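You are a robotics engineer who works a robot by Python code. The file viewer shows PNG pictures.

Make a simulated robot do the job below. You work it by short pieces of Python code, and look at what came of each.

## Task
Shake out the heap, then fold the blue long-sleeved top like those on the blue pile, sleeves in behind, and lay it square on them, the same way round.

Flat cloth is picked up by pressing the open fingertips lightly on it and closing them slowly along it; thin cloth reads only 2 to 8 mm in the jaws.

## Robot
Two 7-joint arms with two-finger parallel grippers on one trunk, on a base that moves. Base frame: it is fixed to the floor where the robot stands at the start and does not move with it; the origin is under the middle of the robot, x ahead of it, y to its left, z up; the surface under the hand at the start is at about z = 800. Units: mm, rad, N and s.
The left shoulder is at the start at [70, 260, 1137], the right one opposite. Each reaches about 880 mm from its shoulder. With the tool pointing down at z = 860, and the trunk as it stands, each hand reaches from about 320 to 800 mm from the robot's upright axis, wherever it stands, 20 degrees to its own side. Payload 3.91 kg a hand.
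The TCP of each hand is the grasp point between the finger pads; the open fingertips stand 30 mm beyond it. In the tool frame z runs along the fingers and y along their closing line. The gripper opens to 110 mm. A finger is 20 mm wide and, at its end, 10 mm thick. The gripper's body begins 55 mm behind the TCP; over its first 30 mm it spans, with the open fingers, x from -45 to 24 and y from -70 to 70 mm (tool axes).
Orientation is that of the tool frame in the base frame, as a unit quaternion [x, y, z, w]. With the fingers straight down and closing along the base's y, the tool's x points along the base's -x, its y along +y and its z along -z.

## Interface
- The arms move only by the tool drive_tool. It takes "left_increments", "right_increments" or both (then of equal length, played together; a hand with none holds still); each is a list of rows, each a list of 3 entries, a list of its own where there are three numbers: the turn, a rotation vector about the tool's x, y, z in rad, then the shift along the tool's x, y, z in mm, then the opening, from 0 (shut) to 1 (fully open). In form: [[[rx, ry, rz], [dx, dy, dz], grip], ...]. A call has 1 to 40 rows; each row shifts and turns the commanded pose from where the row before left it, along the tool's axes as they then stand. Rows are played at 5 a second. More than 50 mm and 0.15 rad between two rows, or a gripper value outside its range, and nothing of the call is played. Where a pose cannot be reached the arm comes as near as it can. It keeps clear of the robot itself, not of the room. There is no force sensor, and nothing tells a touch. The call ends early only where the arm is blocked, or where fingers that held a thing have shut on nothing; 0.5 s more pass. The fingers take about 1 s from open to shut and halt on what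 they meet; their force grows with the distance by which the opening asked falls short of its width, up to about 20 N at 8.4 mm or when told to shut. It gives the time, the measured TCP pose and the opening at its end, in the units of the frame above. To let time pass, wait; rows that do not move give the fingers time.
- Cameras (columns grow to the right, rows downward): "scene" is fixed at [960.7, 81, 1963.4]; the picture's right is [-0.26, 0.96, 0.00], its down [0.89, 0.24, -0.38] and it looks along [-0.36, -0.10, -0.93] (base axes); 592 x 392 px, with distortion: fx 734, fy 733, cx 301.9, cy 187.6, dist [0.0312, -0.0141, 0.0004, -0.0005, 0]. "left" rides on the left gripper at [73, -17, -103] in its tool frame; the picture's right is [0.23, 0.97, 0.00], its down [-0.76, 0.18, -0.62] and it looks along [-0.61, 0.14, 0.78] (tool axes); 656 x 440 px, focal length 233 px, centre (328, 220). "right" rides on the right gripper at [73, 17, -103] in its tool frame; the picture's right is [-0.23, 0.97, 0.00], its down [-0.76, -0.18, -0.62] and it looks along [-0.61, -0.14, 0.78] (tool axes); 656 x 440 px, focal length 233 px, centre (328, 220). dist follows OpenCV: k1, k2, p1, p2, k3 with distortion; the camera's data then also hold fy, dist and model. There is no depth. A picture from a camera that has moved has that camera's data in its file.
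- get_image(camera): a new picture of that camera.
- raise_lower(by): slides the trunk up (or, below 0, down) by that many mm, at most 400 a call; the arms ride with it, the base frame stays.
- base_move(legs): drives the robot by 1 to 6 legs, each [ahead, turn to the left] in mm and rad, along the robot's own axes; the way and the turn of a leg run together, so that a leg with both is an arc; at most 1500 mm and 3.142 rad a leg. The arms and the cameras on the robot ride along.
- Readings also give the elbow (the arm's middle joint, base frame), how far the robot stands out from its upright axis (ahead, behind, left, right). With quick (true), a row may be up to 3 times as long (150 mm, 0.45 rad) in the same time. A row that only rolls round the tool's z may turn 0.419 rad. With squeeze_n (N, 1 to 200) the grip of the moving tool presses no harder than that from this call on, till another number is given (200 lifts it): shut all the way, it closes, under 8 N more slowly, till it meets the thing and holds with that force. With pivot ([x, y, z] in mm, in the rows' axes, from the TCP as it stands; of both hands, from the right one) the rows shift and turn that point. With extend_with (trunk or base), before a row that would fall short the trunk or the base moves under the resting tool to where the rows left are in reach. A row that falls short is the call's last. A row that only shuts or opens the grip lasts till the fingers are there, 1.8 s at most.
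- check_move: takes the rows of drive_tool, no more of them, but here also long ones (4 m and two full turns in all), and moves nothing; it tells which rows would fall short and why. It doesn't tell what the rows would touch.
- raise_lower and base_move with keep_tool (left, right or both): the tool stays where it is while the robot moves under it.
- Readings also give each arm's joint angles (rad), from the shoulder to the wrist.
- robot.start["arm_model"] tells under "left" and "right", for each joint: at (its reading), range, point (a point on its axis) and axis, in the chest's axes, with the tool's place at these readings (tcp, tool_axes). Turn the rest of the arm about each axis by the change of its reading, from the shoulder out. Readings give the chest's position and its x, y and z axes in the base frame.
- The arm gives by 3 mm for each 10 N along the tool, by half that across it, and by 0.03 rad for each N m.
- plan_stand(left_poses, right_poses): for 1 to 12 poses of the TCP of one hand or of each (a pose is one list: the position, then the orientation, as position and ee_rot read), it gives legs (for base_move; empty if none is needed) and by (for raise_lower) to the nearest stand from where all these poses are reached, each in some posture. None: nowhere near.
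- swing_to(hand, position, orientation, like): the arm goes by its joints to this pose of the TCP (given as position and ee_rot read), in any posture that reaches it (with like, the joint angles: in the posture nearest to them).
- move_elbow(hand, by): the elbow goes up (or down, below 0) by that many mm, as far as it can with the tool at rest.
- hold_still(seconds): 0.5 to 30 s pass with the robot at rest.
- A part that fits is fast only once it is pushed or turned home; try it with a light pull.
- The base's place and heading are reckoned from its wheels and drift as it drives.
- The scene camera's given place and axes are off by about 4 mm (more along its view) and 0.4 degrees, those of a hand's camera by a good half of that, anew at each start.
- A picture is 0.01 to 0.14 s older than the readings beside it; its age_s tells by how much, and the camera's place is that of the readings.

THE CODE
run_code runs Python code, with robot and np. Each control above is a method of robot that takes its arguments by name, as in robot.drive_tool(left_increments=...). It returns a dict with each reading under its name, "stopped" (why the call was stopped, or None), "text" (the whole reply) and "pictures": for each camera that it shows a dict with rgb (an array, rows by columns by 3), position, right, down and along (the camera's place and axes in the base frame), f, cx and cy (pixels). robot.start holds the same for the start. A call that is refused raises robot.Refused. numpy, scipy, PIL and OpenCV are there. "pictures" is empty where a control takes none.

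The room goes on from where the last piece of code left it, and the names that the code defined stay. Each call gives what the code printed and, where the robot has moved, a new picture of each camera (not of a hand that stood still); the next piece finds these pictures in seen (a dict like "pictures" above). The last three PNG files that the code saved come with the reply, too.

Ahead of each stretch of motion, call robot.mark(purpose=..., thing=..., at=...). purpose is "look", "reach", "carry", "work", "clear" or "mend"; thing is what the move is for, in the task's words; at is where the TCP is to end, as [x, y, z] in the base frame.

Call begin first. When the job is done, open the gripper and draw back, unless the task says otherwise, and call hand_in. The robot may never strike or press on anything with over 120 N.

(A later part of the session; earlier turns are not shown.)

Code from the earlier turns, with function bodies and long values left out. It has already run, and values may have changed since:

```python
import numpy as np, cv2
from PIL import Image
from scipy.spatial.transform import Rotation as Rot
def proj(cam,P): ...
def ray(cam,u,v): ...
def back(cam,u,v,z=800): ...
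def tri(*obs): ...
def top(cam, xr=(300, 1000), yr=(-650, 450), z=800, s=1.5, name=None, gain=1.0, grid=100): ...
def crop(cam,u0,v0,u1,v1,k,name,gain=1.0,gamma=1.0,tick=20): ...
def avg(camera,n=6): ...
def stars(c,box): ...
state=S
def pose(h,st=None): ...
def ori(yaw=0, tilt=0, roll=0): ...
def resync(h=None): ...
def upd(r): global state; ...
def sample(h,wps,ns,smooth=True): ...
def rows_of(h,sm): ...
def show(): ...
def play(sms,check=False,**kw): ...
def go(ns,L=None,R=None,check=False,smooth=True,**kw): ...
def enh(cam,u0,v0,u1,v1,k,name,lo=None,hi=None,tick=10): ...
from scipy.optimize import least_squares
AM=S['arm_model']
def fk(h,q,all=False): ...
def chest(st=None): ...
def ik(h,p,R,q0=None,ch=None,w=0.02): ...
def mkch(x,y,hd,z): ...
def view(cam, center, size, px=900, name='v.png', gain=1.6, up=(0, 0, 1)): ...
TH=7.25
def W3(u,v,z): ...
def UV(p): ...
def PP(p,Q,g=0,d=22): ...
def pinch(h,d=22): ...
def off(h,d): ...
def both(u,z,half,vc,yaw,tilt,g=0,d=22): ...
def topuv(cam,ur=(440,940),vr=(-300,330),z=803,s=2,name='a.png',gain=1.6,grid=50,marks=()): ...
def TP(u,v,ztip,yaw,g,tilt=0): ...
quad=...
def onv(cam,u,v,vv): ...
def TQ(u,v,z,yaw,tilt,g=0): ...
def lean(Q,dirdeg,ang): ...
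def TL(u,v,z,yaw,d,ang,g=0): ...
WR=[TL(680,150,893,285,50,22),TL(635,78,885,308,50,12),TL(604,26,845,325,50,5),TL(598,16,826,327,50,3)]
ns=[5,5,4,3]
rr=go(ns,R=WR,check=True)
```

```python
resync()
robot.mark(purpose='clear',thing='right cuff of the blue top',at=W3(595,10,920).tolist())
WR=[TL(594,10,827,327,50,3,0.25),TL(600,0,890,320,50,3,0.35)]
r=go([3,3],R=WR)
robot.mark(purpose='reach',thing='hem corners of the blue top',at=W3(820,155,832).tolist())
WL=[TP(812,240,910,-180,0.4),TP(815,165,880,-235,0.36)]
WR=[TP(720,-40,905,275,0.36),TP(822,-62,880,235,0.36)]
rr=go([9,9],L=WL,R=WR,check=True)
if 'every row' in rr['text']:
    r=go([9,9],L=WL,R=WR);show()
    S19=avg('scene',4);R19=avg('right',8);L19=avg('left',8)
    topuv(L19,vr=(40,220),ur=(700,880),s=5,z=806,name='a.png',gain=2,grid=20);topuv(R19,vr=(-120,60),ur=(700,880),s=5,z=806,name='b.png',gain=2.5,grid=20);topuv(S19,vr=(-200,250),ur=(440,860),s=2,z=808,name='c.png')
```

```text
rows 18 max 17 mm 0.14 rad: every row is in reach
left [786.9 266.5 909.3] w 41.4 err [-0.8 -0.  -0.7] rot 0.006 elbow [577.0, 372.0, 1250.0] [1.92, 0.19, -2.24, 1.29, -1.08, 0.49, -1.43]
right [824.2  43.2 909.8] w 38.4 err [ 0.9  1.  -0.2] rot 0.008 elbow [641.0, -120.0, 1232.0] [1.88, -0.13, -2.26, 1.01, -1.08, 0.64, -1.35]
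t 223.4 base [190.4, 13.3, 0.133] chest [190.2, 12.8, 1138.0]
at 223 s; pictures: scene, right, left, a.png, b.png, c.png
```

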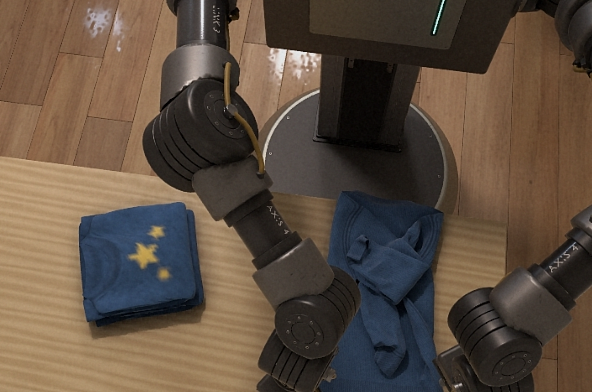

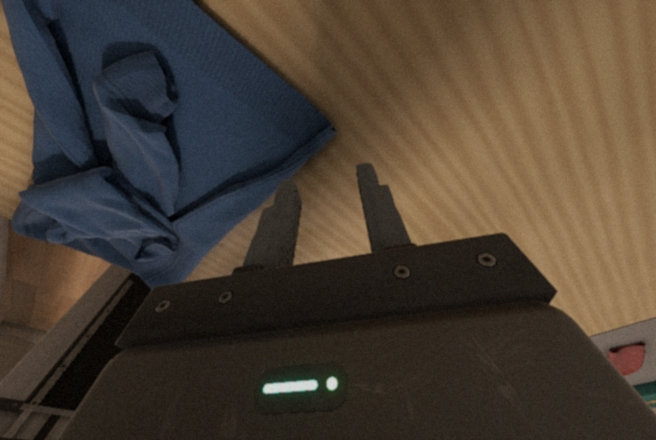

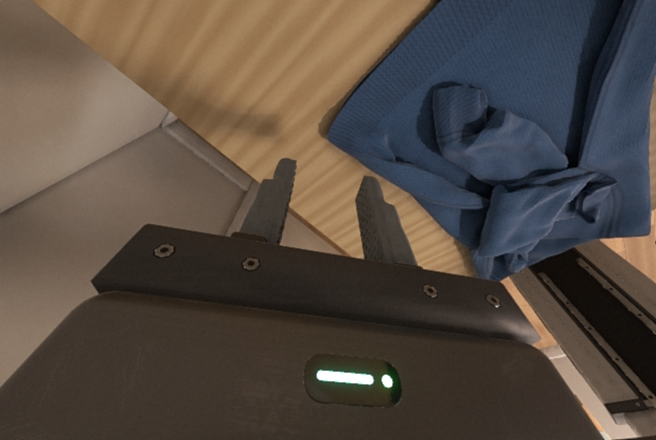

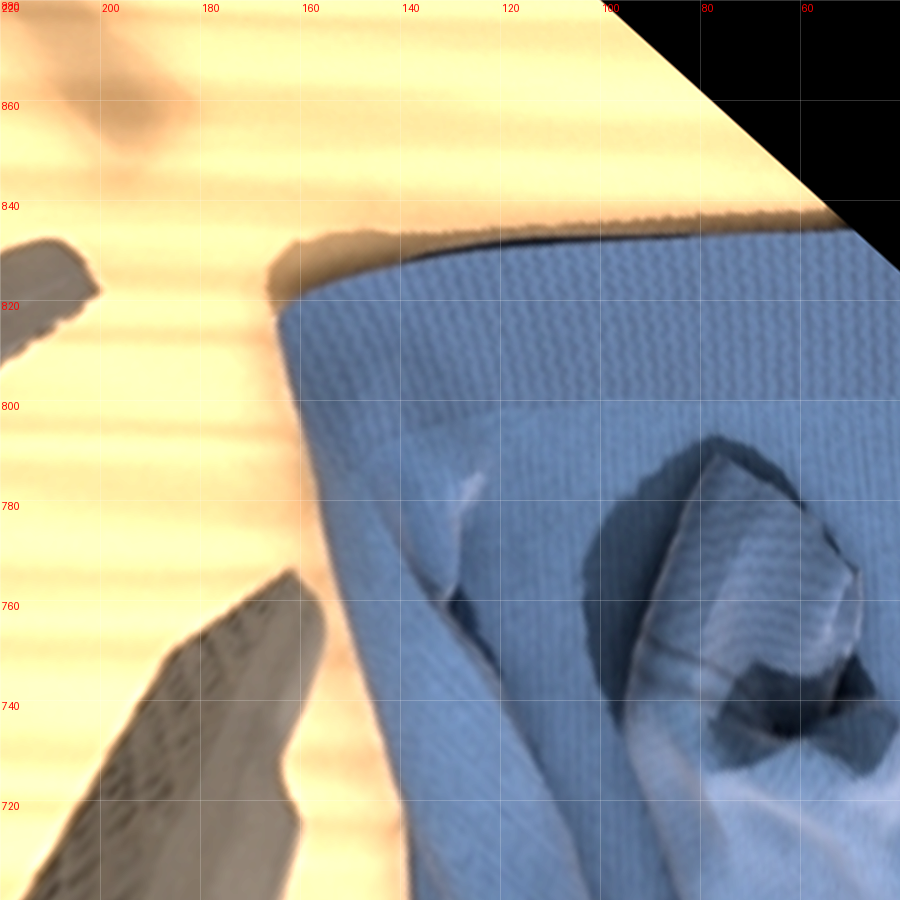

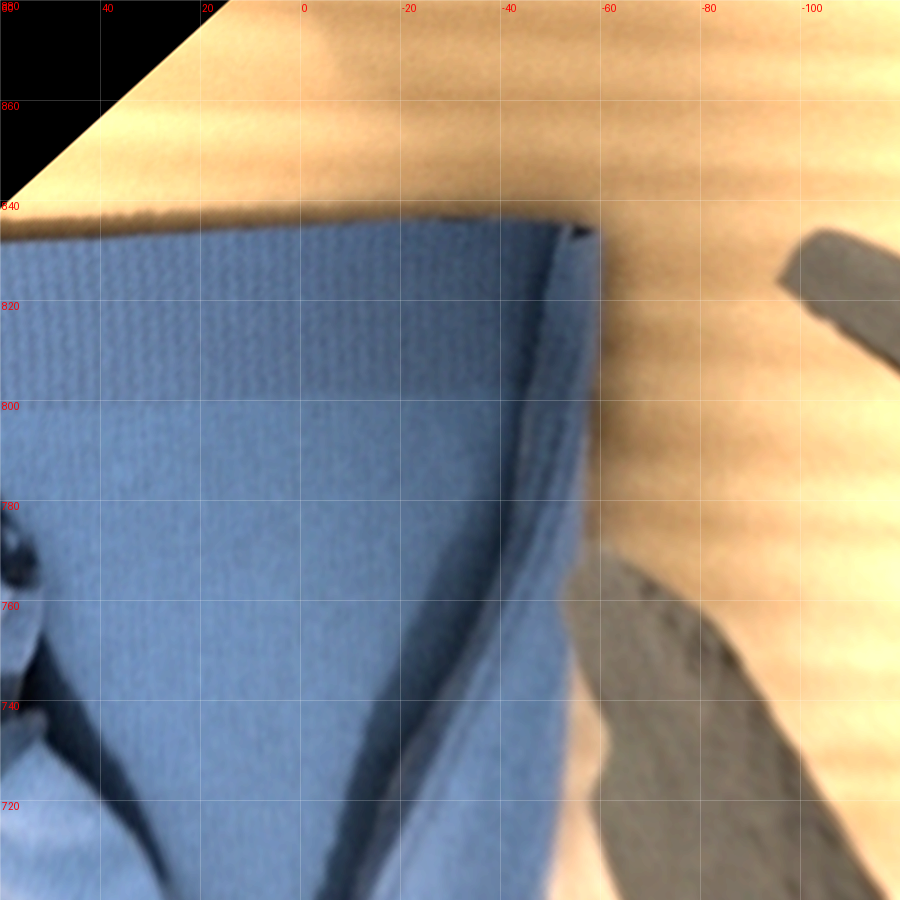

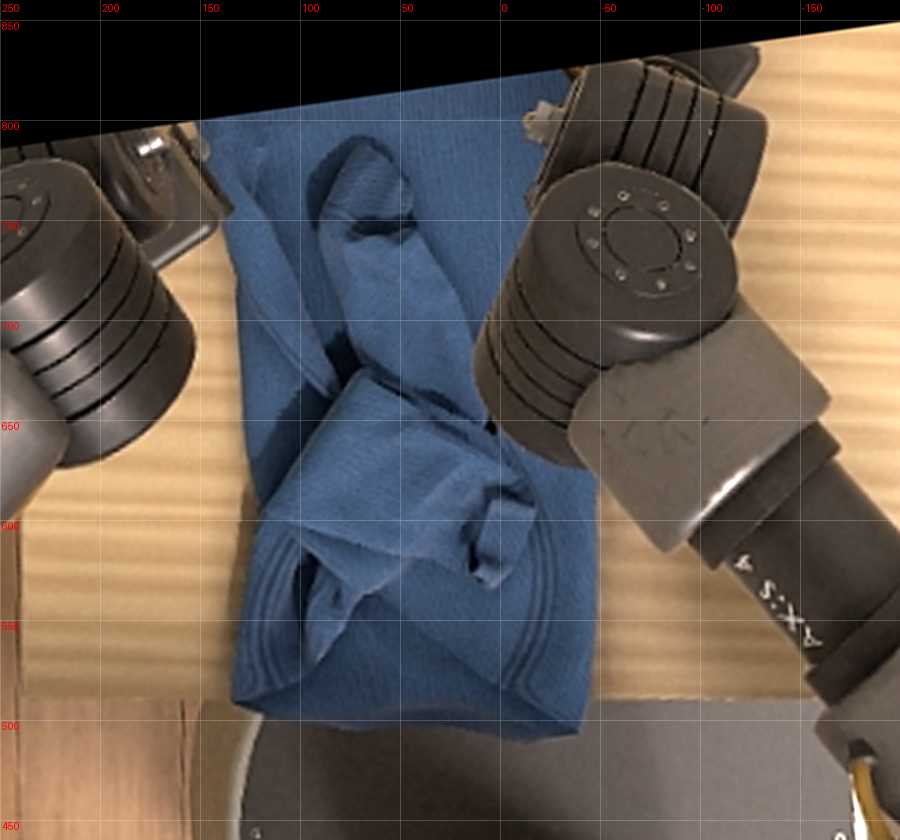

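```python
WL=[TP(812,153,825,-235,0.37),TP(812,153,802,-235,0.37)];WR=[TP(824,-50,825,235,0.37),TP(824,-50,802,235,0.37)]
rr=go([3,3],L=WL,R=WR,check=True)
if 'every row' in rr['text']:
    r=go([3,3],L=WL,R=WR);show()
    La=avg('left',2);Ra=avg('right',2)
    r=go([5,1],L=[(None,None,0)]*2,R=[(None,None,0)]*2);show()
    Lb=avg('left',2);Rb=avg('right',2);quad([La,Ra,Lb,Rb],'a.png',2)
```

```text
rows 6 max 23 mm 0.00 rad: every row is in reach
left [784.4 254.2 833.5] w 41.0 err [-1.8 -0.1  1.5] rot 0.003 elbow [592.0, 367.0, 1190.0] [1.76, 0.18, -2.19, 1.23, -1.07, 0.36, -1.44]
right [824.   55.6 832.8] w 41.0 err [0.3 1.2 0.8] rot 0.008 elbow [646.0, -102.0, 1164.0] [1.69, -0.17, -2.22, 0.85, -1.11, 0.52, -1.43]
t 225.0 base [190.4, 13.3, 0.133] chest [189.0, 12.6, 1138.0]
left [784.8 253.8 833.5] w 8.4 err [-1.4 -0.5  1.5] rot 0.007 elbow [592.0, 368.0, 1189.0] [1.76, 0.18, -2.18, 1.23, -1.07, 0.36, -1.44]
right [823.5  55.1 833. ] w 4.2 err [-0.2  0.7  1. ] rot 0.009 elbow [646.0, -102.0, 1164.0] [1.69, -0.17, -2.22, 0.86, -1.11, 0.52, -1.43]
t 232.3 base [190.4, 13.3, 0.133] chest [189.2, 12.4, 1137.8]
at 232 s; pictures: scene, right, left, a.png
```

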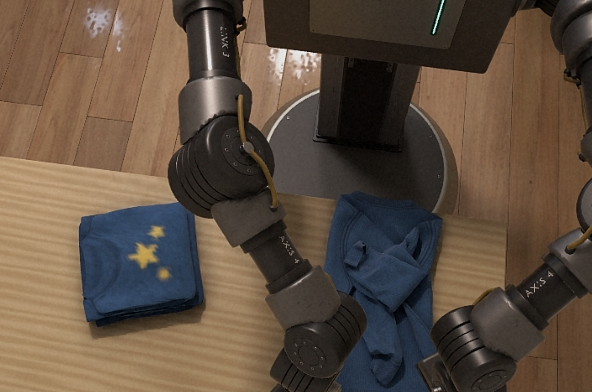

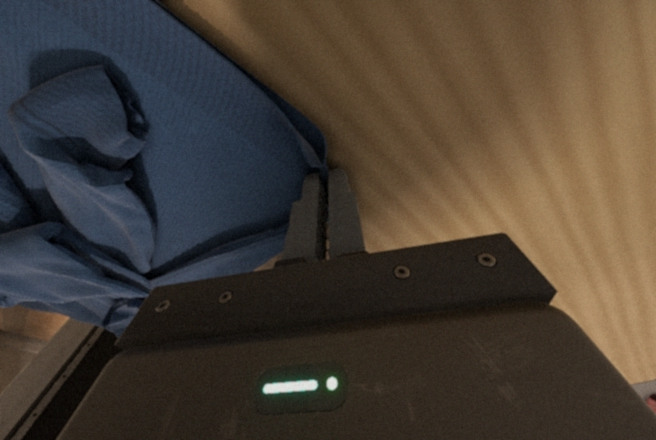

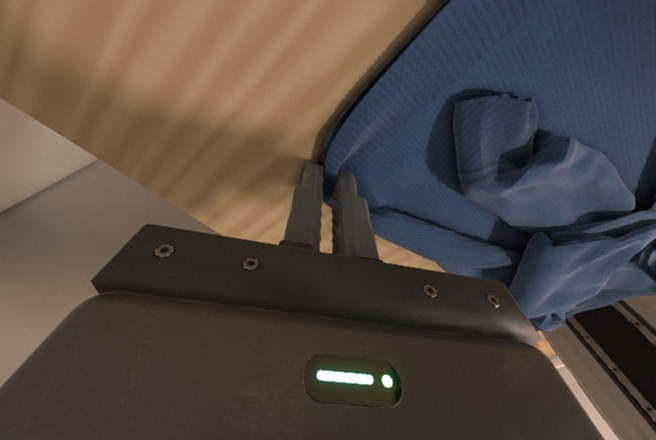

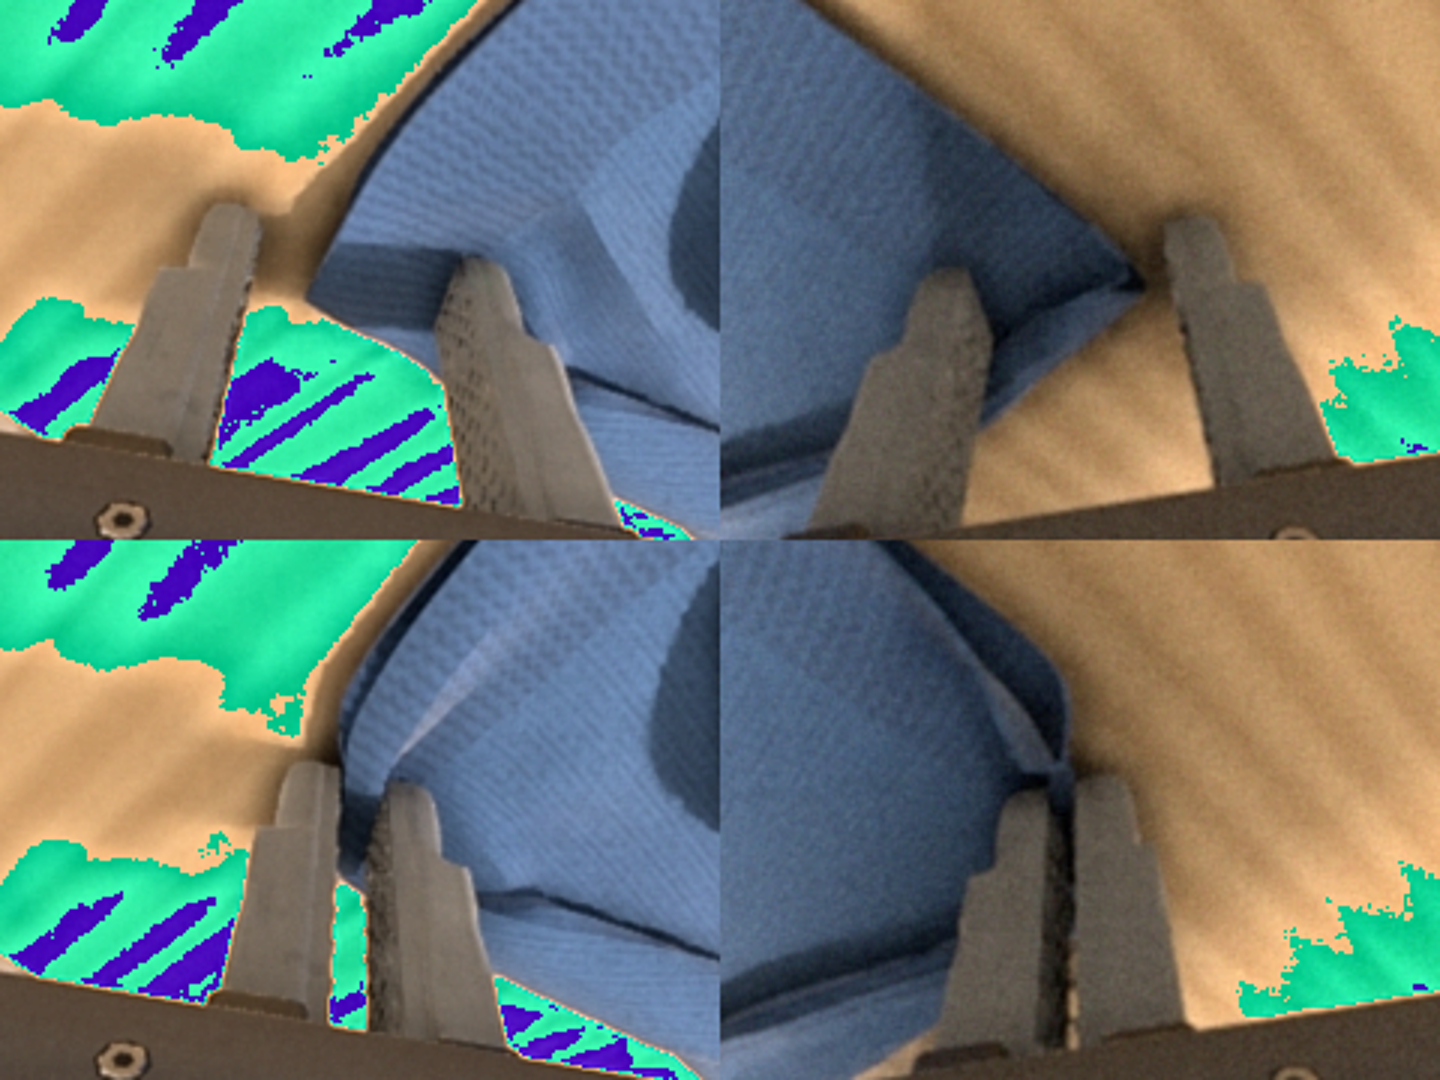

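```python
def quad(cs,name,gain=1.7):
    Image.fromarray(np.clip(np.vstack([np.hstack([c['rgb'][90:270,210:450] for c in cs[i:i+2]]) for i in range(0,len(cs),2)])*float(gain),0,255).astype(np.uint8)).resize((480*3,90*3*len(cs)),Image.BICUBIC).save(name)
def QQ(s,yaw,splay,pitch):   # s=+1 left, -1 right
    return lean(lean(ori(TH-s*yaw),-s*90,splay),0,pitch)
def pair(u,z,d,vc,yaw,splay,pitch,g=0,dd=30):
    return [PP(W3(u,vc+s*d/2,z),QQ(s,yaw,splay,pitch),g,dd) for s in (1,-1)]
np.set_printoptions(precision=2)
print(UV(np.array(state['chest position'])))
def chUV(u,v,hd,z): p=W3(u,v,z); return mkch(p[0],p[1],np.radians(TH+hd),z)
seed={'left':[1.8,.5,-2,2,-1,0,1.5],'right':[1.8,.5,-2,2,-1,0,1.5]}
for bu,zc in ((190,1137),(190,1290),(90,1137),(90,1250),(40,1137)):
  for name,a in (('E',pair(505,825,146,48,90,20,50)),('F',pair(525,815,125,48,90,22,75)),('Fpre',pair(480,815,150,48,90,22,75))):
    out=[]
    for h,w in zip(('left','right'),a):
        q,e,er=ik(h,w[0],w[1],seed[h],chUV(bu,-11,0,zc)); out.append((q,round(e,1),round(er,2)))
    print(bu,zc,name,*out[0],*out[1])
np.set_printoptions(precision=1)
```

```text
[ 189.25  -11.58 1137.8 ]
190 1137 E [-0.75  0.2  -0.34  2.46  0.01 -0.32 -1.41] 26.9 0.46 [ 1.76 -0.35 -2.04  2.46 -1.42 -0.62  2.68] 28.2 0.47
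190 1137 F [-0.7   0.21 -0.39  2.46  0.06 -0.36 -1.58] 2.9 0.05 [ 0.53  0.24 -1.4   2.46 -1.42 -1.96  0.91] 7.1 0.21
190 1137 Fpre [-0.87  0.24 -0.36  2.46  0.04 -0.16 -1.6 ] 4.8 0.09 [ 0.47  0.24 -1.44  2.46 -1.42 -1.96  0.91] 34.3 0.28
190 1290 E [ 1.03  0.24 -2.45  2.28 -1.07 -1.96  1.83] 0.1 0.0 [ 0.96  0.08 -2.23  2.15 -0.82 -1.84  1.44] 0.0 0.0
190 1290 F [ 1.04  0.15 -2.52  2.14 -0.98 -1.96  1.72] 8.3 0.34 [ 1.01 -0.13 -2.52  1.95 -0.74 -1.96  1.54] 5.7 0.2
190 1290 Fpre [ 0.99  0.19 -2.52  2.23 -0.96 -1.96  1.64] 10.9 0.44 [ 0.97 -0.1  -2.52  2.05 -0.7  -1.96  1.46] 8.9 0.31
90 1137 E [ 0.36  0.85 -1.08  2.46  0.   -1.01 -0.34] 20.7 0.17 [ 1.17  0.35 -1.97  2.41  0.1  -1.65  0.3 ] 0.1 0.0
90 1137 F [ 1.08  0.48 -1.9   2.43 -1.42 -1.96  1.55] 1.6 0.08 [ 1.4  -0.03 -2.39  2.24 -0.52 -1.96  1.29] 0.5 0.02
90 1137 Fpre [ 0.97  0.51 -1.84  2.46 -1.42 -1.96  1.47] 25.2 0.14 [ 0.73  0.28 -1.53  2.39 -1.42 -1.96  1.12] 2.4 0.12
90 1250 E [ 1.34  0.14 -2.5   2.27 -1.28 -1.69  2.21] 0.1 0.0 [ 1.22  0.11 -2.18  2.14 -0.88 -1.55  1.53] 0.0 0.0
90 1250 F [ 1.2   0.14 -2.52  2.06 -1.13 -1.96  1.94] 3.4 0.15 [ 1.16 -0.12 -2.5   1.87 -0.89 -1.95  1.74] 0.0 0.0
90 1250 Fpre [ 1.18  0.19 -2.52  2.19 -1.03 -1.96  1.79] 5.9 0.25 [ 1.16 -0.09 -2.52  2.02 -0.72 -1.96  1.56] 3.2 0.11
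40 1137 E [ 1.16  0.68 -1.57  2.46 -1.1  -1.26  1.17] 0.2 0.01 [ 1.8  -0.35 -2.43  2.3  -1.42 -1.16  2.77] 0.2 0.01
40 1137 F [ 1.49  0.18 -2.52  2.27 -1.03 -1.96  1.87] 0.2 0.01 [ 1.37  0.06 -2.21  2.13 -0.93 -1.84  1.52] 0.0 0.0
40 1137 Fpre [ 1.13  0.49 -1.97  2.43 -1.42 -1.96  1.61] 1.7 0.08 [ 1.4   0.01 -2.38  2.25 -0.59 -1.96  1.34] 0.5 0.02
at 232 s; pictures: none, as the robot has not moved
```

```python
np.set_printoptions(precision=2)
def ikm(h,w,ch,q0):
    # IK that prefers joint margin
    c,A=ch; pl=A.T@(w[0]-c); Rl=A.T@w[1].as_matrix(); rg=np.array(AM[h]['range']); q0=np.array(q0)
    def f(q):
        P,Q=fk(h,q); m=np.minimum(q-rg[:,0],rg[:,1]-q)
        return np.r_[(P-pl)/20,5*Rot.from_matrix(Q@Rl.T).as_rotvec(),0.3*np.maximum(0.45-m,0),0.01*(q-q0)]
    s=least_squares(f,np.clip(q0,rg[:,0]+.02,rg[:,1]-.02),bounds=(rg[:,0],rg[:,1])); e=f(s.x)
    q=s.x; el=A@fk(h,q,True)[2][3]+c
    return q,np.minimum(q-rg[:,0],rg[:,1]-q).min(),np.linalg.norm(e[:3])*20+np.linalg.norm(e[3:6])*40,UV(el)
for bu in (60,0,-60):
  for zc in (1000,1137,1250):
    s=''
    for name,a in (('E',pair(505,825,146,48,90,20,50)),('F60',pair(510,815,125,48,90,22,60)),('F75',pair(510,815,125,48,90,22,75)),('Fpre',pair(470,800,150,48,90,22,75))):
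        o=[ikm(h,w,chUV(bu,-11,0,zc),[1.5,.5,-2,2,-.8,-.8,1.5]) for h,w in zip(('left','right'),a)]
        s+=' %s m %.2f/%.2f e %.0f'%(name,o[0][1],o[1][1],max(o[0][2],o[1][2]))
    print(bu,zc,s,o[0][0],o[0][3])
np.set_printoptions(precision=1)
```

```text
60 1000  E m 0.00/0.00 e 74 F60 m 0.00/0.00 e 89 F75 m 0.00/0.00 e 71 Fpre m 0.00/0.00 e 91 [-0.35  0.29 -0.35  2.51 -0.   -0.41 -1.33] [ 31.88 346.45 646.37]
60 1137  E m 0.02/0.16 e 0 F60 m 0.06/0.23 e 0 F75 m 0.00/0.06 e 7 Fpre m 0.00/0.00 e 23 [ 0.97  0.52 -1.86  2.45 -1.47 -2.01  1.52] [406.95 412.21 935.15]
60 1250  E m 0.00/0.25 e 4 F60 m 0.00/0.18 e 1 F75 m 0.00/0.06 e 17 Fpre m 0.00/0.00 e 37 [ 1.15  0.14 -2.57  2.06 -1.07 -2.01  1.91] [ 463.58  285.7  1072.82]
0 1000  E m 0.00/0.16 e 0 F60 m 0.00/0.15 e 2 F75 m 0.01/0.16 e 0 Fpre m 0.00/0.04 e 39 [-0.01  0.42 -0.45  2.51  0.   -0.87 -1.09] [ 94.13 391.94 649.1 ]
0 1137  E m 0.18/0.32 e 0 F60 m 0.00/0.37 e 2 F75 m 0.09/0.24 e 1 Fpre m 0.00/0.10 e 6 [ 1.39  0.26 -2.44  2.28 -1.15 -2.01  1.88] [ 430.48  326.34 1046.93]
0 1250  E m 0.44/0.45 e 0 F60 m 0.49/0.45 e 0 F75 m 0.00/0.00 e 3 Fpre m 0.00/0.06 e 15 [ 1.17  0.11 -2.57  1.88 -1.31 -2.01  2.21] [ 407.55  274.56 1078.48]
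-60 1000  E m 0.22/0.36 e 0 F60 m 0.20/0.34 e 0 F75 m 0.19/0.33 e 0 Fpre m 0.06/0.21 e 1 [ 1.79  0.33 -2.3   2.45 -1.22 -1.67  1.92] [ 371.12  350.39 1058.21]
-60 1137  E m 0.36/0.49 e 0 F60 m 0.40/0.45 e 0 F75 m 0.00/0.04 e 6 Fpre m 0.00/0.21 e 1 [ 1.49  0.13 -2.57  2.1  -1.3  -1.91  2.23] [ 383.92  281.64 1080.99]
-60 1250  E m 0.45/0.45 e 0 F60 m 0.45/0.45 e 0 F75 m 0.00/0.45 e 39 Fpre m 0.00/0.45 e 22 [ 1.17  0.06 -2.57  1.67 -1.47 -1.97  2.43] [ 348.6   256.1  1078.82]
at 232 s; pictures: none, as the robot has not moved
```

```python
np.set_printoptions(precision=2)
for bu in (190,140):
  for zc in (1137,1220,1290,1350):
    s=''
    for name,a in (('apex',pair(660,945,170,48,140,15,0)),('E',pair(500,825,146,48,90,18,30)),('F35',pair(510,808,125,48,90,20,35)),('Fpre',pair(490,800,130,48,90,20,35))):
        o=[ikm(h,w,chUV(bu,-11,0,zc),[1.6,.3,-2,2.2,-1.1,-.6,1.9]) for h,w in zip(('left','right'),a)]
        s+=' %s m %.2f/%.2f e %.0f'%(name,o[0][1],o[1][1],max(o[0][2],o[1][2]))
    print(bu,zc,s,o[0][0],o[0][3],o[1][0])
np.set_printoptions(precision=1)
```

```text
190 1137  apex m 0.45/0.45 e 0 E m 0.00/0.00 e 122 F35 m 0.00/0.00 e 111 Fpre m 0.00/0.00 e 121 [-0.08  0.93 -0.92  2.51  0.   -0.65 -0.4 ] [258.57 538.05 890.66] [ 1.69 -0.4  -2.11  2.51 -1.47 -0.77  2.87]
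190 1220  apex m 0.45/0.47 e 0 E m 0.00/0.00 e 30 F35 m 0.00/0.17 e 1 Fpre m 0.00/0.16 e 3 [ 1.23  0.31 -2.4   2.51 -0.7  -1.64  1.52] [ 598.71  343.74 1077.37] [ 0.78  0.33 -1.86  2.35 -0.28 -1.66  0.56]
190 1290  apex m 0.54/0.55 e 0 E m 0.12/0.00 e 7 F35 m 0.09/0.38 e 1 Fpre m 0.14/0.37 e 1 [ 1.09  0.18 -2.43  2.29 -1.26 -1.65  2.13] [ 581.97  295.05 1094.46] [ 0.87  0.18 -1.98  2.14 -1.02 -1.55  1.46]
190 1350  apex m 0.46/0.50 e 0 E m 0.00/0.30 e 13 F35 m 0.00/0.00 e 16 Fpre m 0.00/0.01 e 12 [ 0.98  0.03 -2.57  2.04 -1.47 -1.67  2.5 ] [ 560.41  242.22 1118.26] [ 1.1  -0.19 -2.56  1.95 -0.76 -1.43  1.9 ]
140 1137  apex m 0.45/0.45 e 0 E m 0.00/0.00 e 68 F35 m 0.00/0.00 e 51 Fpre m 0.00/0.00 e 69 [ 1.72  0.49 -2.57  2.51 -0.07 -0.92  1.  ] [ 552.43  410.95 1161.83] [ 1.73 -0.4  -2.26  2.5  -1.47 -0.98  2.92]
140 1220  apex m 0.49/0.52 e 0 E m 0.01/0.12 e 2 F35 m 0.10/0.08 e 3 Fpre m 0.06/0.00 e 8 [ 1.26  0.35 -2.21  2.45 -1.16 -1.44  1.85] [ 550.92  354.36 1090.69] [ 1.47 -0.4  -2.46  2.28 -1.47 -1.17  2.84]
140 1290  apex m 0.49/0.52 e 0 E m 0.22/0.32 e 1 F35 m 0.30/0.43 e 0 Fpre m 0.00/0.29 e 9 [ 1.2   0.   -2.57  2.21 -1.47 -1.56  2.57] [ 553.83  233.79 1130.17] [ 1.17  0.07 -2.28  2.09 -0.65 -1.37  1.47]
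140 1350  apex m 0.45/0.45 e 0 E m 0.40/0.45 e 0 F35 m 0.45/0.45 e 0 Fpre m 0.45/0.45 e 0 [ 0.69  0.65 -2.12  2.02  0.7  -0.95 -0.27] [ 398.77  456.48 1094.18] [ 0.71  0.33 -2.12  1.89  0.68 -1.16 -0.18]
at 232 s; pictures: none, as the robot has not moved
```

```python
np.set_printoptions(precision=2)
for bu in (80,50,20):
  for zc in (1137,1200):
    s=''
    for name,a in (('apex',pair(660,945,170,48,140,15,0)),('E',pair(500,825,146,48,90,18,35)),('F40',pair(510,808,125,48,90,20,40)),('Fpre',pair(485,800,130,48,90,20,40))):
        o=[ikm(h,w,chUV(bu,-11,0,zc),[1.8,.4,-2,2.2,-1.1,-.4,1.8]) for h,w in zip(('left','right'),a)]
        s+=' %s m %.2f/%.2f e %.0f'%(name,o[0][1],o[1][1],max(o[0][2],o[1][2]))
    print(bu,zc,s,o[0][0],o[0][3],o[1][0])
np.set_printoptions(precision=1)
pts=[pair(806,850,200,51,230,5,0),pair(770,905,192,50,200,12,0),pair(715,938,178,49,165,17,0),pair(660,945,166,48,135,18,5)]
WL=[p[0] for p in pts];WR=[p[1] for p in pts];ns=[3,5,5,5]
rr=go(ns,L=WL,R=WR,check=True)
```

```text
80 1137  apex m 0.45/0.48 e 0 E m 0.00/0.14 e 7 F40 m 0.02/0.19 e 1 Fpre m 0.00/0.00 e 5 [ 1.59  0.51 -2.44  2.51 -0.08 -1.29  0.87] [ 490.37  416.25 1120.47] [ 1.79 -0.4  -2.39  2.38 -1.31 -1.07  2.78]
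80 1200  apex m 0.45/0.45 e 0 E m 0.11/0.26 e 1 F40 m 0.18/0.30 e 1 Fpre m 0.06/0.09 e 3 [ 1.48  0.04 -2.5   2.39 -1.38 -1.46  2.48] [ 524.81  245.78 1140.75] [ 1.5  -0.23 -2.34  2.22 -1.38 -1.2   2.52]
50 1137  apex m 0.45/0.45 e 0 E m 0.06/0.22 e 0 F40 m 0.11/0.27 e 0 Fpre m 0.06/0.22 e 1 [ 1.54  0.52 -2.13  2.46 -0.78 -1.17  1.39] [ 459.9   415.89 1110.34] [ 1.72 -0.15 -2.25  2.3  -1.2  -1.06  2.35]
50 1200  apex m 0.45/0.45 e 0 E m 0.19/0.34 e 0 F40 m 0.25/0.40 e 0 Fpre m 0.20/0.36 e 0 [ 1.05  0.75 -1.87  2.31 -0.13 -1.16  0.37] [ 371.76  486.26 1043.61] [ 1.43  0.04 -2.15  2.15 -1.08 -1.2   1.88]
20 1137  apex m 0.44/0.43 e 0 E m 0.16/0.31 e 0 F40 m 0.20/0.36 e 0 Fpre m 0.14/0.30 e 0 [ 1.55  0.59 -2.12  2.37 -0.61 -1.07  1.17] [ 418.96  436.97 1113.32] [ 1.66  0.03 -2.15  2.22 -1.05 -1.03  1.97]
20 1200  apex m 0.45/0.44 e 0 E m 0.28/0.42 e 0 F40 m 0.33/0.45 e 0 Fpre m 0.28/0.42 e 0 [ 1.1   0.74 -1.82  2.24 -0.31 -1.07  0.53] [ 353.83  480.78 1055.77] [ 1.36  0.2  -2.03  2.09 -0.83 -1.15  1.43]
rows 18 max 20 mm 0.13 rad: every row is in reach
at 232 s; pictures: scene
```

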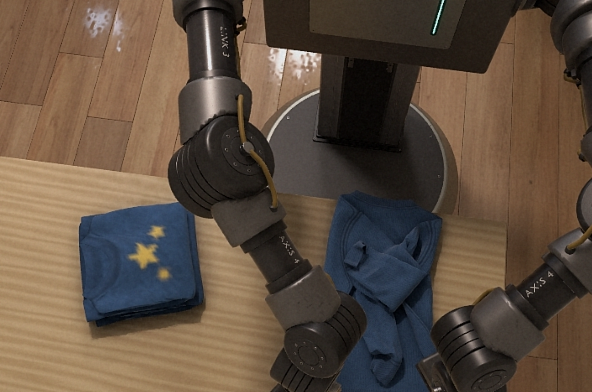

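```python
robot.mark(purpose='work',thing='fold the hem of the blue top up to its shoulders',at=W3(500,121,850).tolist())
r=go(ns,L=WL,R=WR);show()
S20=avg('scene',4);R20=avg('right',5);L20=avg('left',5)
crop(S20,270,170,510,392,4,'a.png',gain=2.0);view(L20,W3(660,50,870),330,800,'b.png',2.0);view(R20,W3(660,50,870),330,800,'c.png',2.5)
```

```text
left [633.2 222.5 973.3] w 3.0 err [-1.4  0.4 -0.1] rot 0.006 elbow [508.0, 519.0, 1223.0] [1.84, 0.64, -1.63, 2.13, -1.22, 0.18, 0.75]
right [659.1  39.5 973.6] w 3.8 err [1.3 0.4 0.2] rot 0.010 elbow [660.0, -280.0, 1223.0] [1.81, 0.32, -1.57, 1.98, -1.24, 0.12, 0.91]
t 236.4 base [190.4, 13.3, 0.133] chest [190.2, 12.7, 1137.3]
at 237 s; pictures: scene, right, left, a.png, b.png, c.png
```

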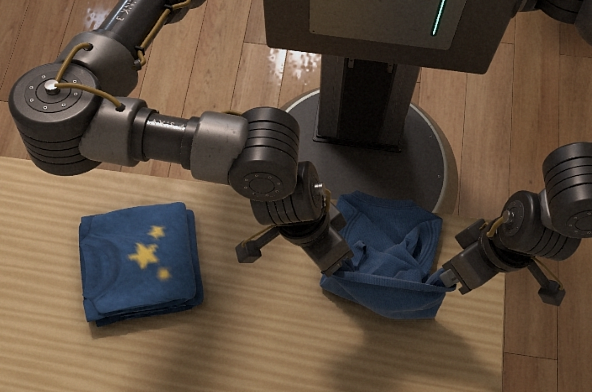

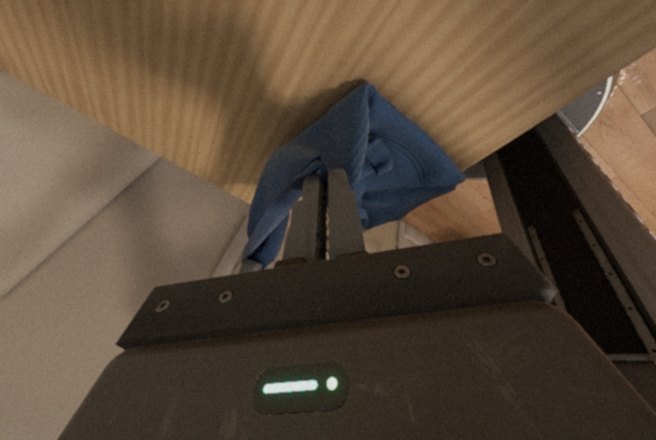

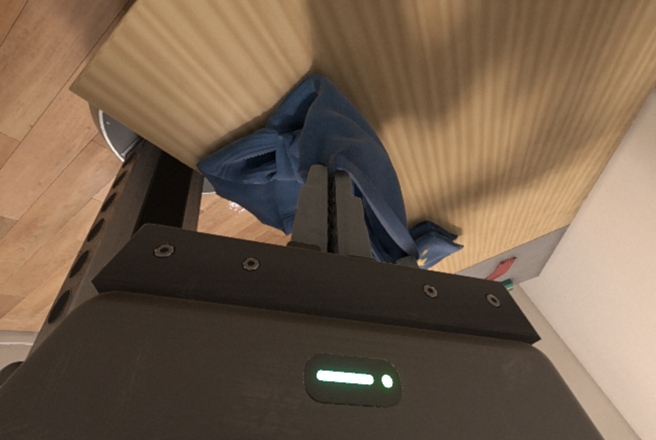

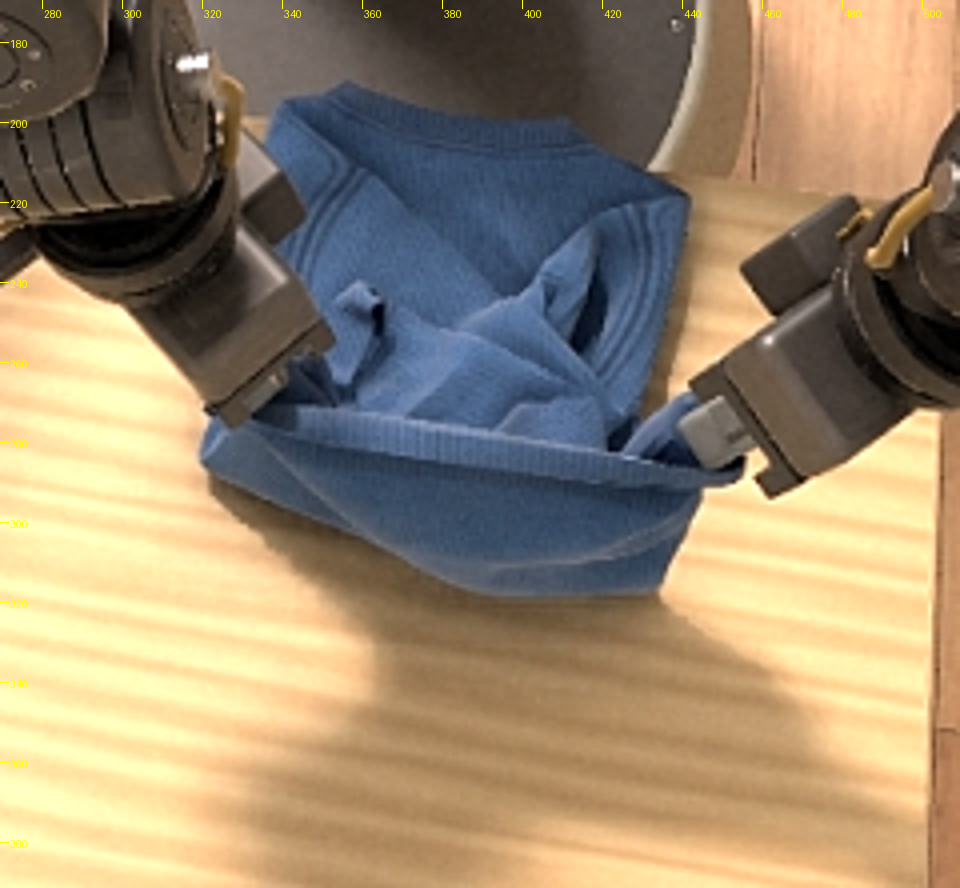

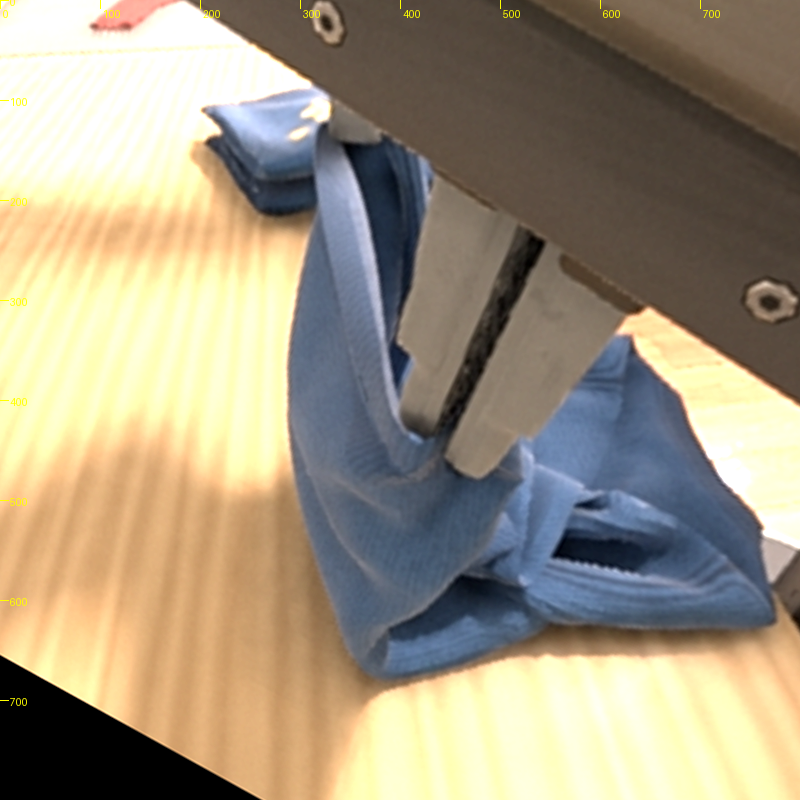

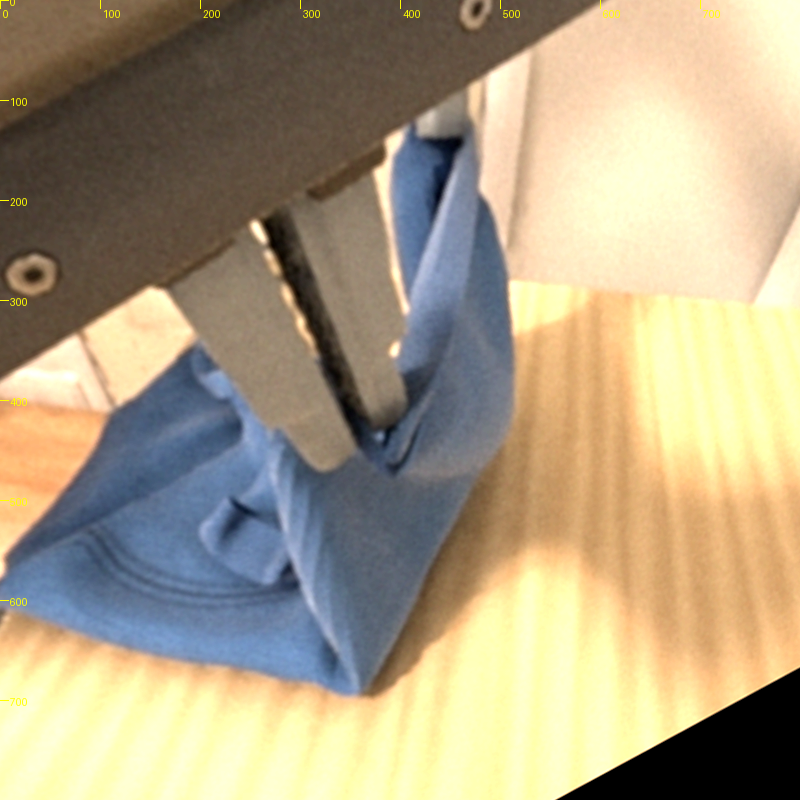

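```python
r=upd(robot.base_move(legs=[[-165,0]],keep_tool='both'));print(r['text'][-120:]);show()
S21=avg('scene',4);crop(S21,270,170,510,392,4,'a.png',gain=2.0)
```

```text
osition: [29.7, -7.9, 1137.6]
chest axes: [[0.9918, 0.1274, -0.0002], [-0.1274, 0.9918, -0.0001], [0.0002, 0.0001, 1.0]]
left [636.1 223.2 972.8] w 3.0 err [ 1.5  1.1 -0.6] rot 0.006 elbow [396.0, 425.0, 1225.0] [1.83, 0.41, -1.77, 1.34, -1.22, 0.37, 0.2]
right [662.1  40.6 973.5] w 3.8 err [4.3 1.5 0.1] rot 0.006 elbow [501.0, -232.0, 1225.0] [1.82, 0.14, -1.75, 1.18, -1.2, 0.36, 0.32]
t 240.7 base [30.1, -7.0, 0.129] chest [29.7, -7.9, 1137.6]
at 241 s; pictures: scene, right, a.png
```

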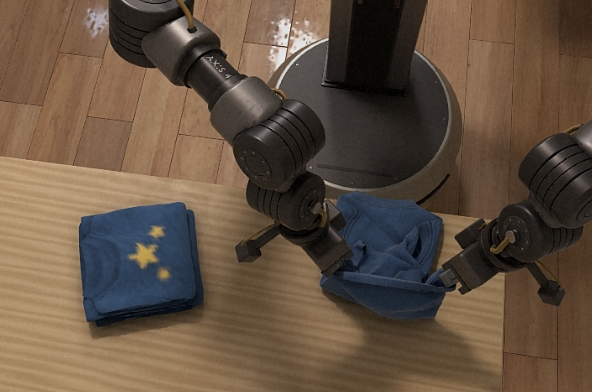

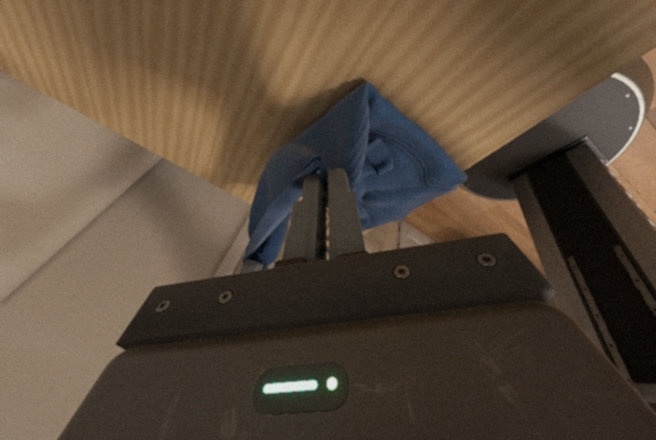

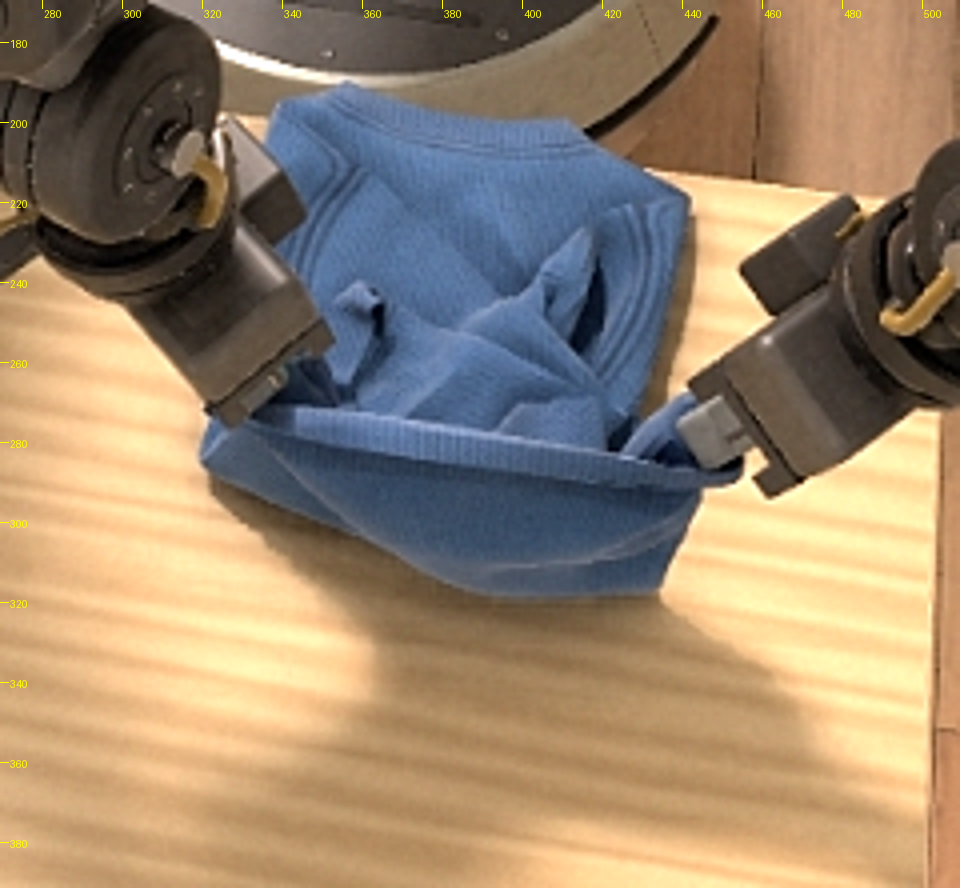

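```python
resync()
L21=avg('left',6);R21=avg('right',6)
topuv(L21,vr=(-80,220),ur=(450,750),s=3,z=805,name='a.png',gain=2,grid=20);topuv(R21,vr=(-120,180),ur=(450,750),s=3,z=805,name='b.png',gain=2.6,grid=20);topuv(S21,vr=(-120,220),ur=(450,750),s=3,z=805,name='c.png',gain=2,grid=20)
print(UV(pinch('left',30)),UV(pinch('right',30)))
```

```text
[661.6 131.8 944.4] [664.3 -34.1 945. ]
at 241 s; pictures: a.png, b.png, c.png
```

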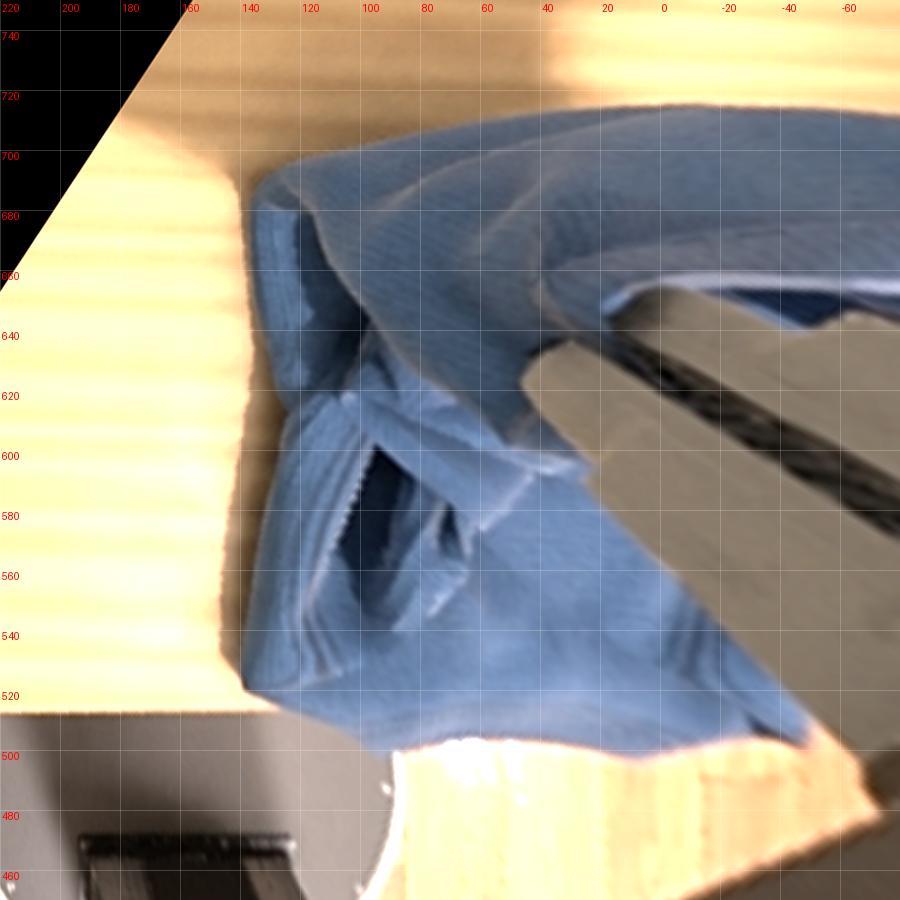

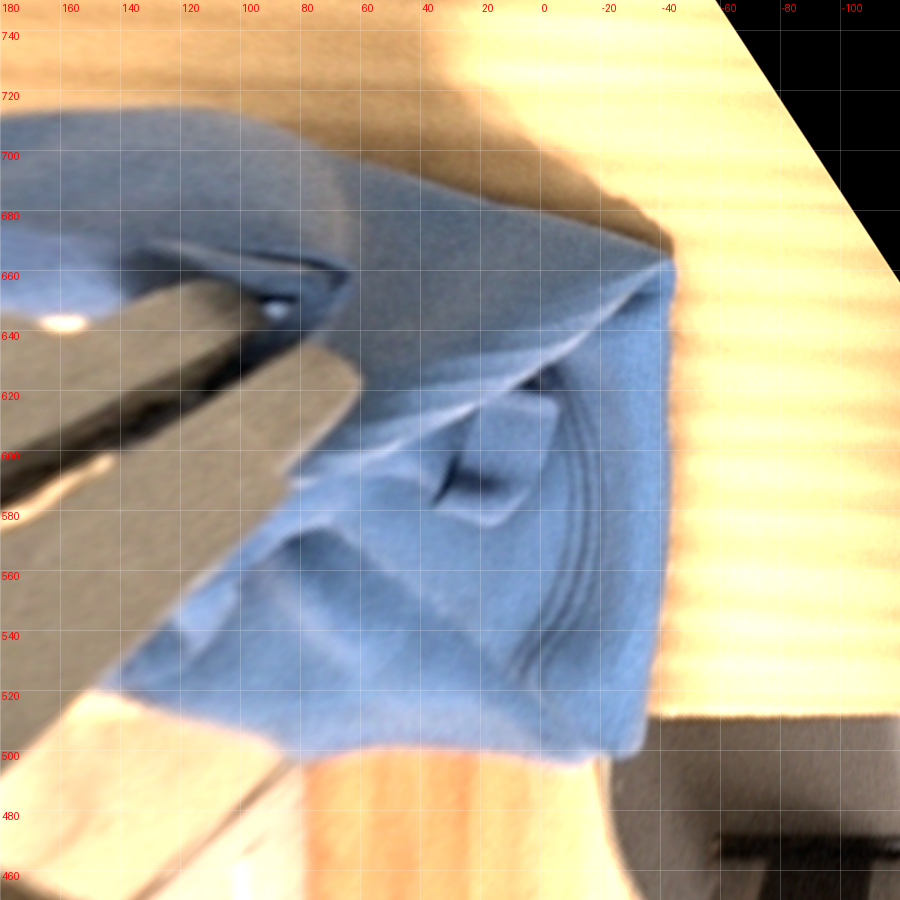

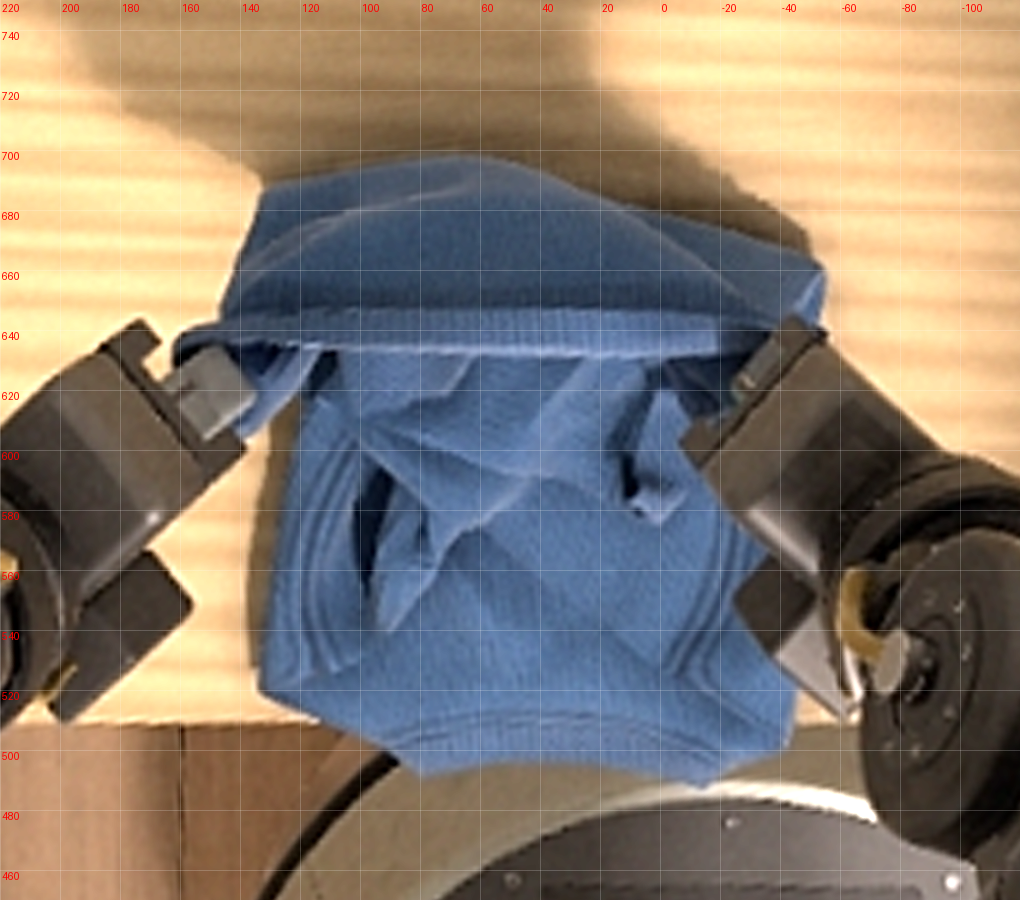

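```python
def pair2(uL,uR,z,d,vc,yaw,splay,pitch,g=0,dd=30):
    return [PP(W3(u,vc+s*d/2,z),QQ(s,yaw,splay,pitch),g,dd) for s,u in ((1,uL),(-1,uR))]
pts=[pair2(598,603,926,156,48,112,18,12),pair2(543,551,886,149,48,98,18,24),pair2(510,521,846,146,48,92,18,33),pair2(501,512,825,146,48,92,18,36)]
WL=[p[0] for p in pts];WR=[p[1] for p in pts];ns=[5,4,4,4]
rr=go(ns,L=WL,R=WR,check=True)
if 'every row' in rr['text']:
    r=go(ns,L=WL,R=WR);show()
    S22=avg('scene',4);L22=avg('left',5);R22=avg('right',5);topuv(S22,vr=(-120,220),ur=(430,750),s=3,z=815,name='a.png',gain=2,grid=20)
    view(L22,W3(540,80,820),260,800,'b.png',2.0);view(R22,W3(540,10,820),260,800,'c.png',2.5)
```

```text
rows 17 max 20 mm 0.09 rad: every row is in reach
left [464.2 190.6 847.1] w 3.0 err [ 0.3  0.3 -1. ] rot 0.004 elbow [365.0, 490.0, 1098.0] [1.47, 0.61, -1.76, 2.39, -1.15, -0.89, 1.46]
right [495.8  29.  848.4] w 3.8 err [0.2 0.5 0.3] rot 0.004 elbow [511.0, -238.0, 1147.0] [1.62, 0.16, -1.92, 2.19, -1.19, -0.84, 1.83]
t 244.5 base [30.1, -7.0, 0.129] chest [29.9, -8.0, 1136.9]
at 247 s; pictures: scene, right, left, a.png, b.png, c.png
```

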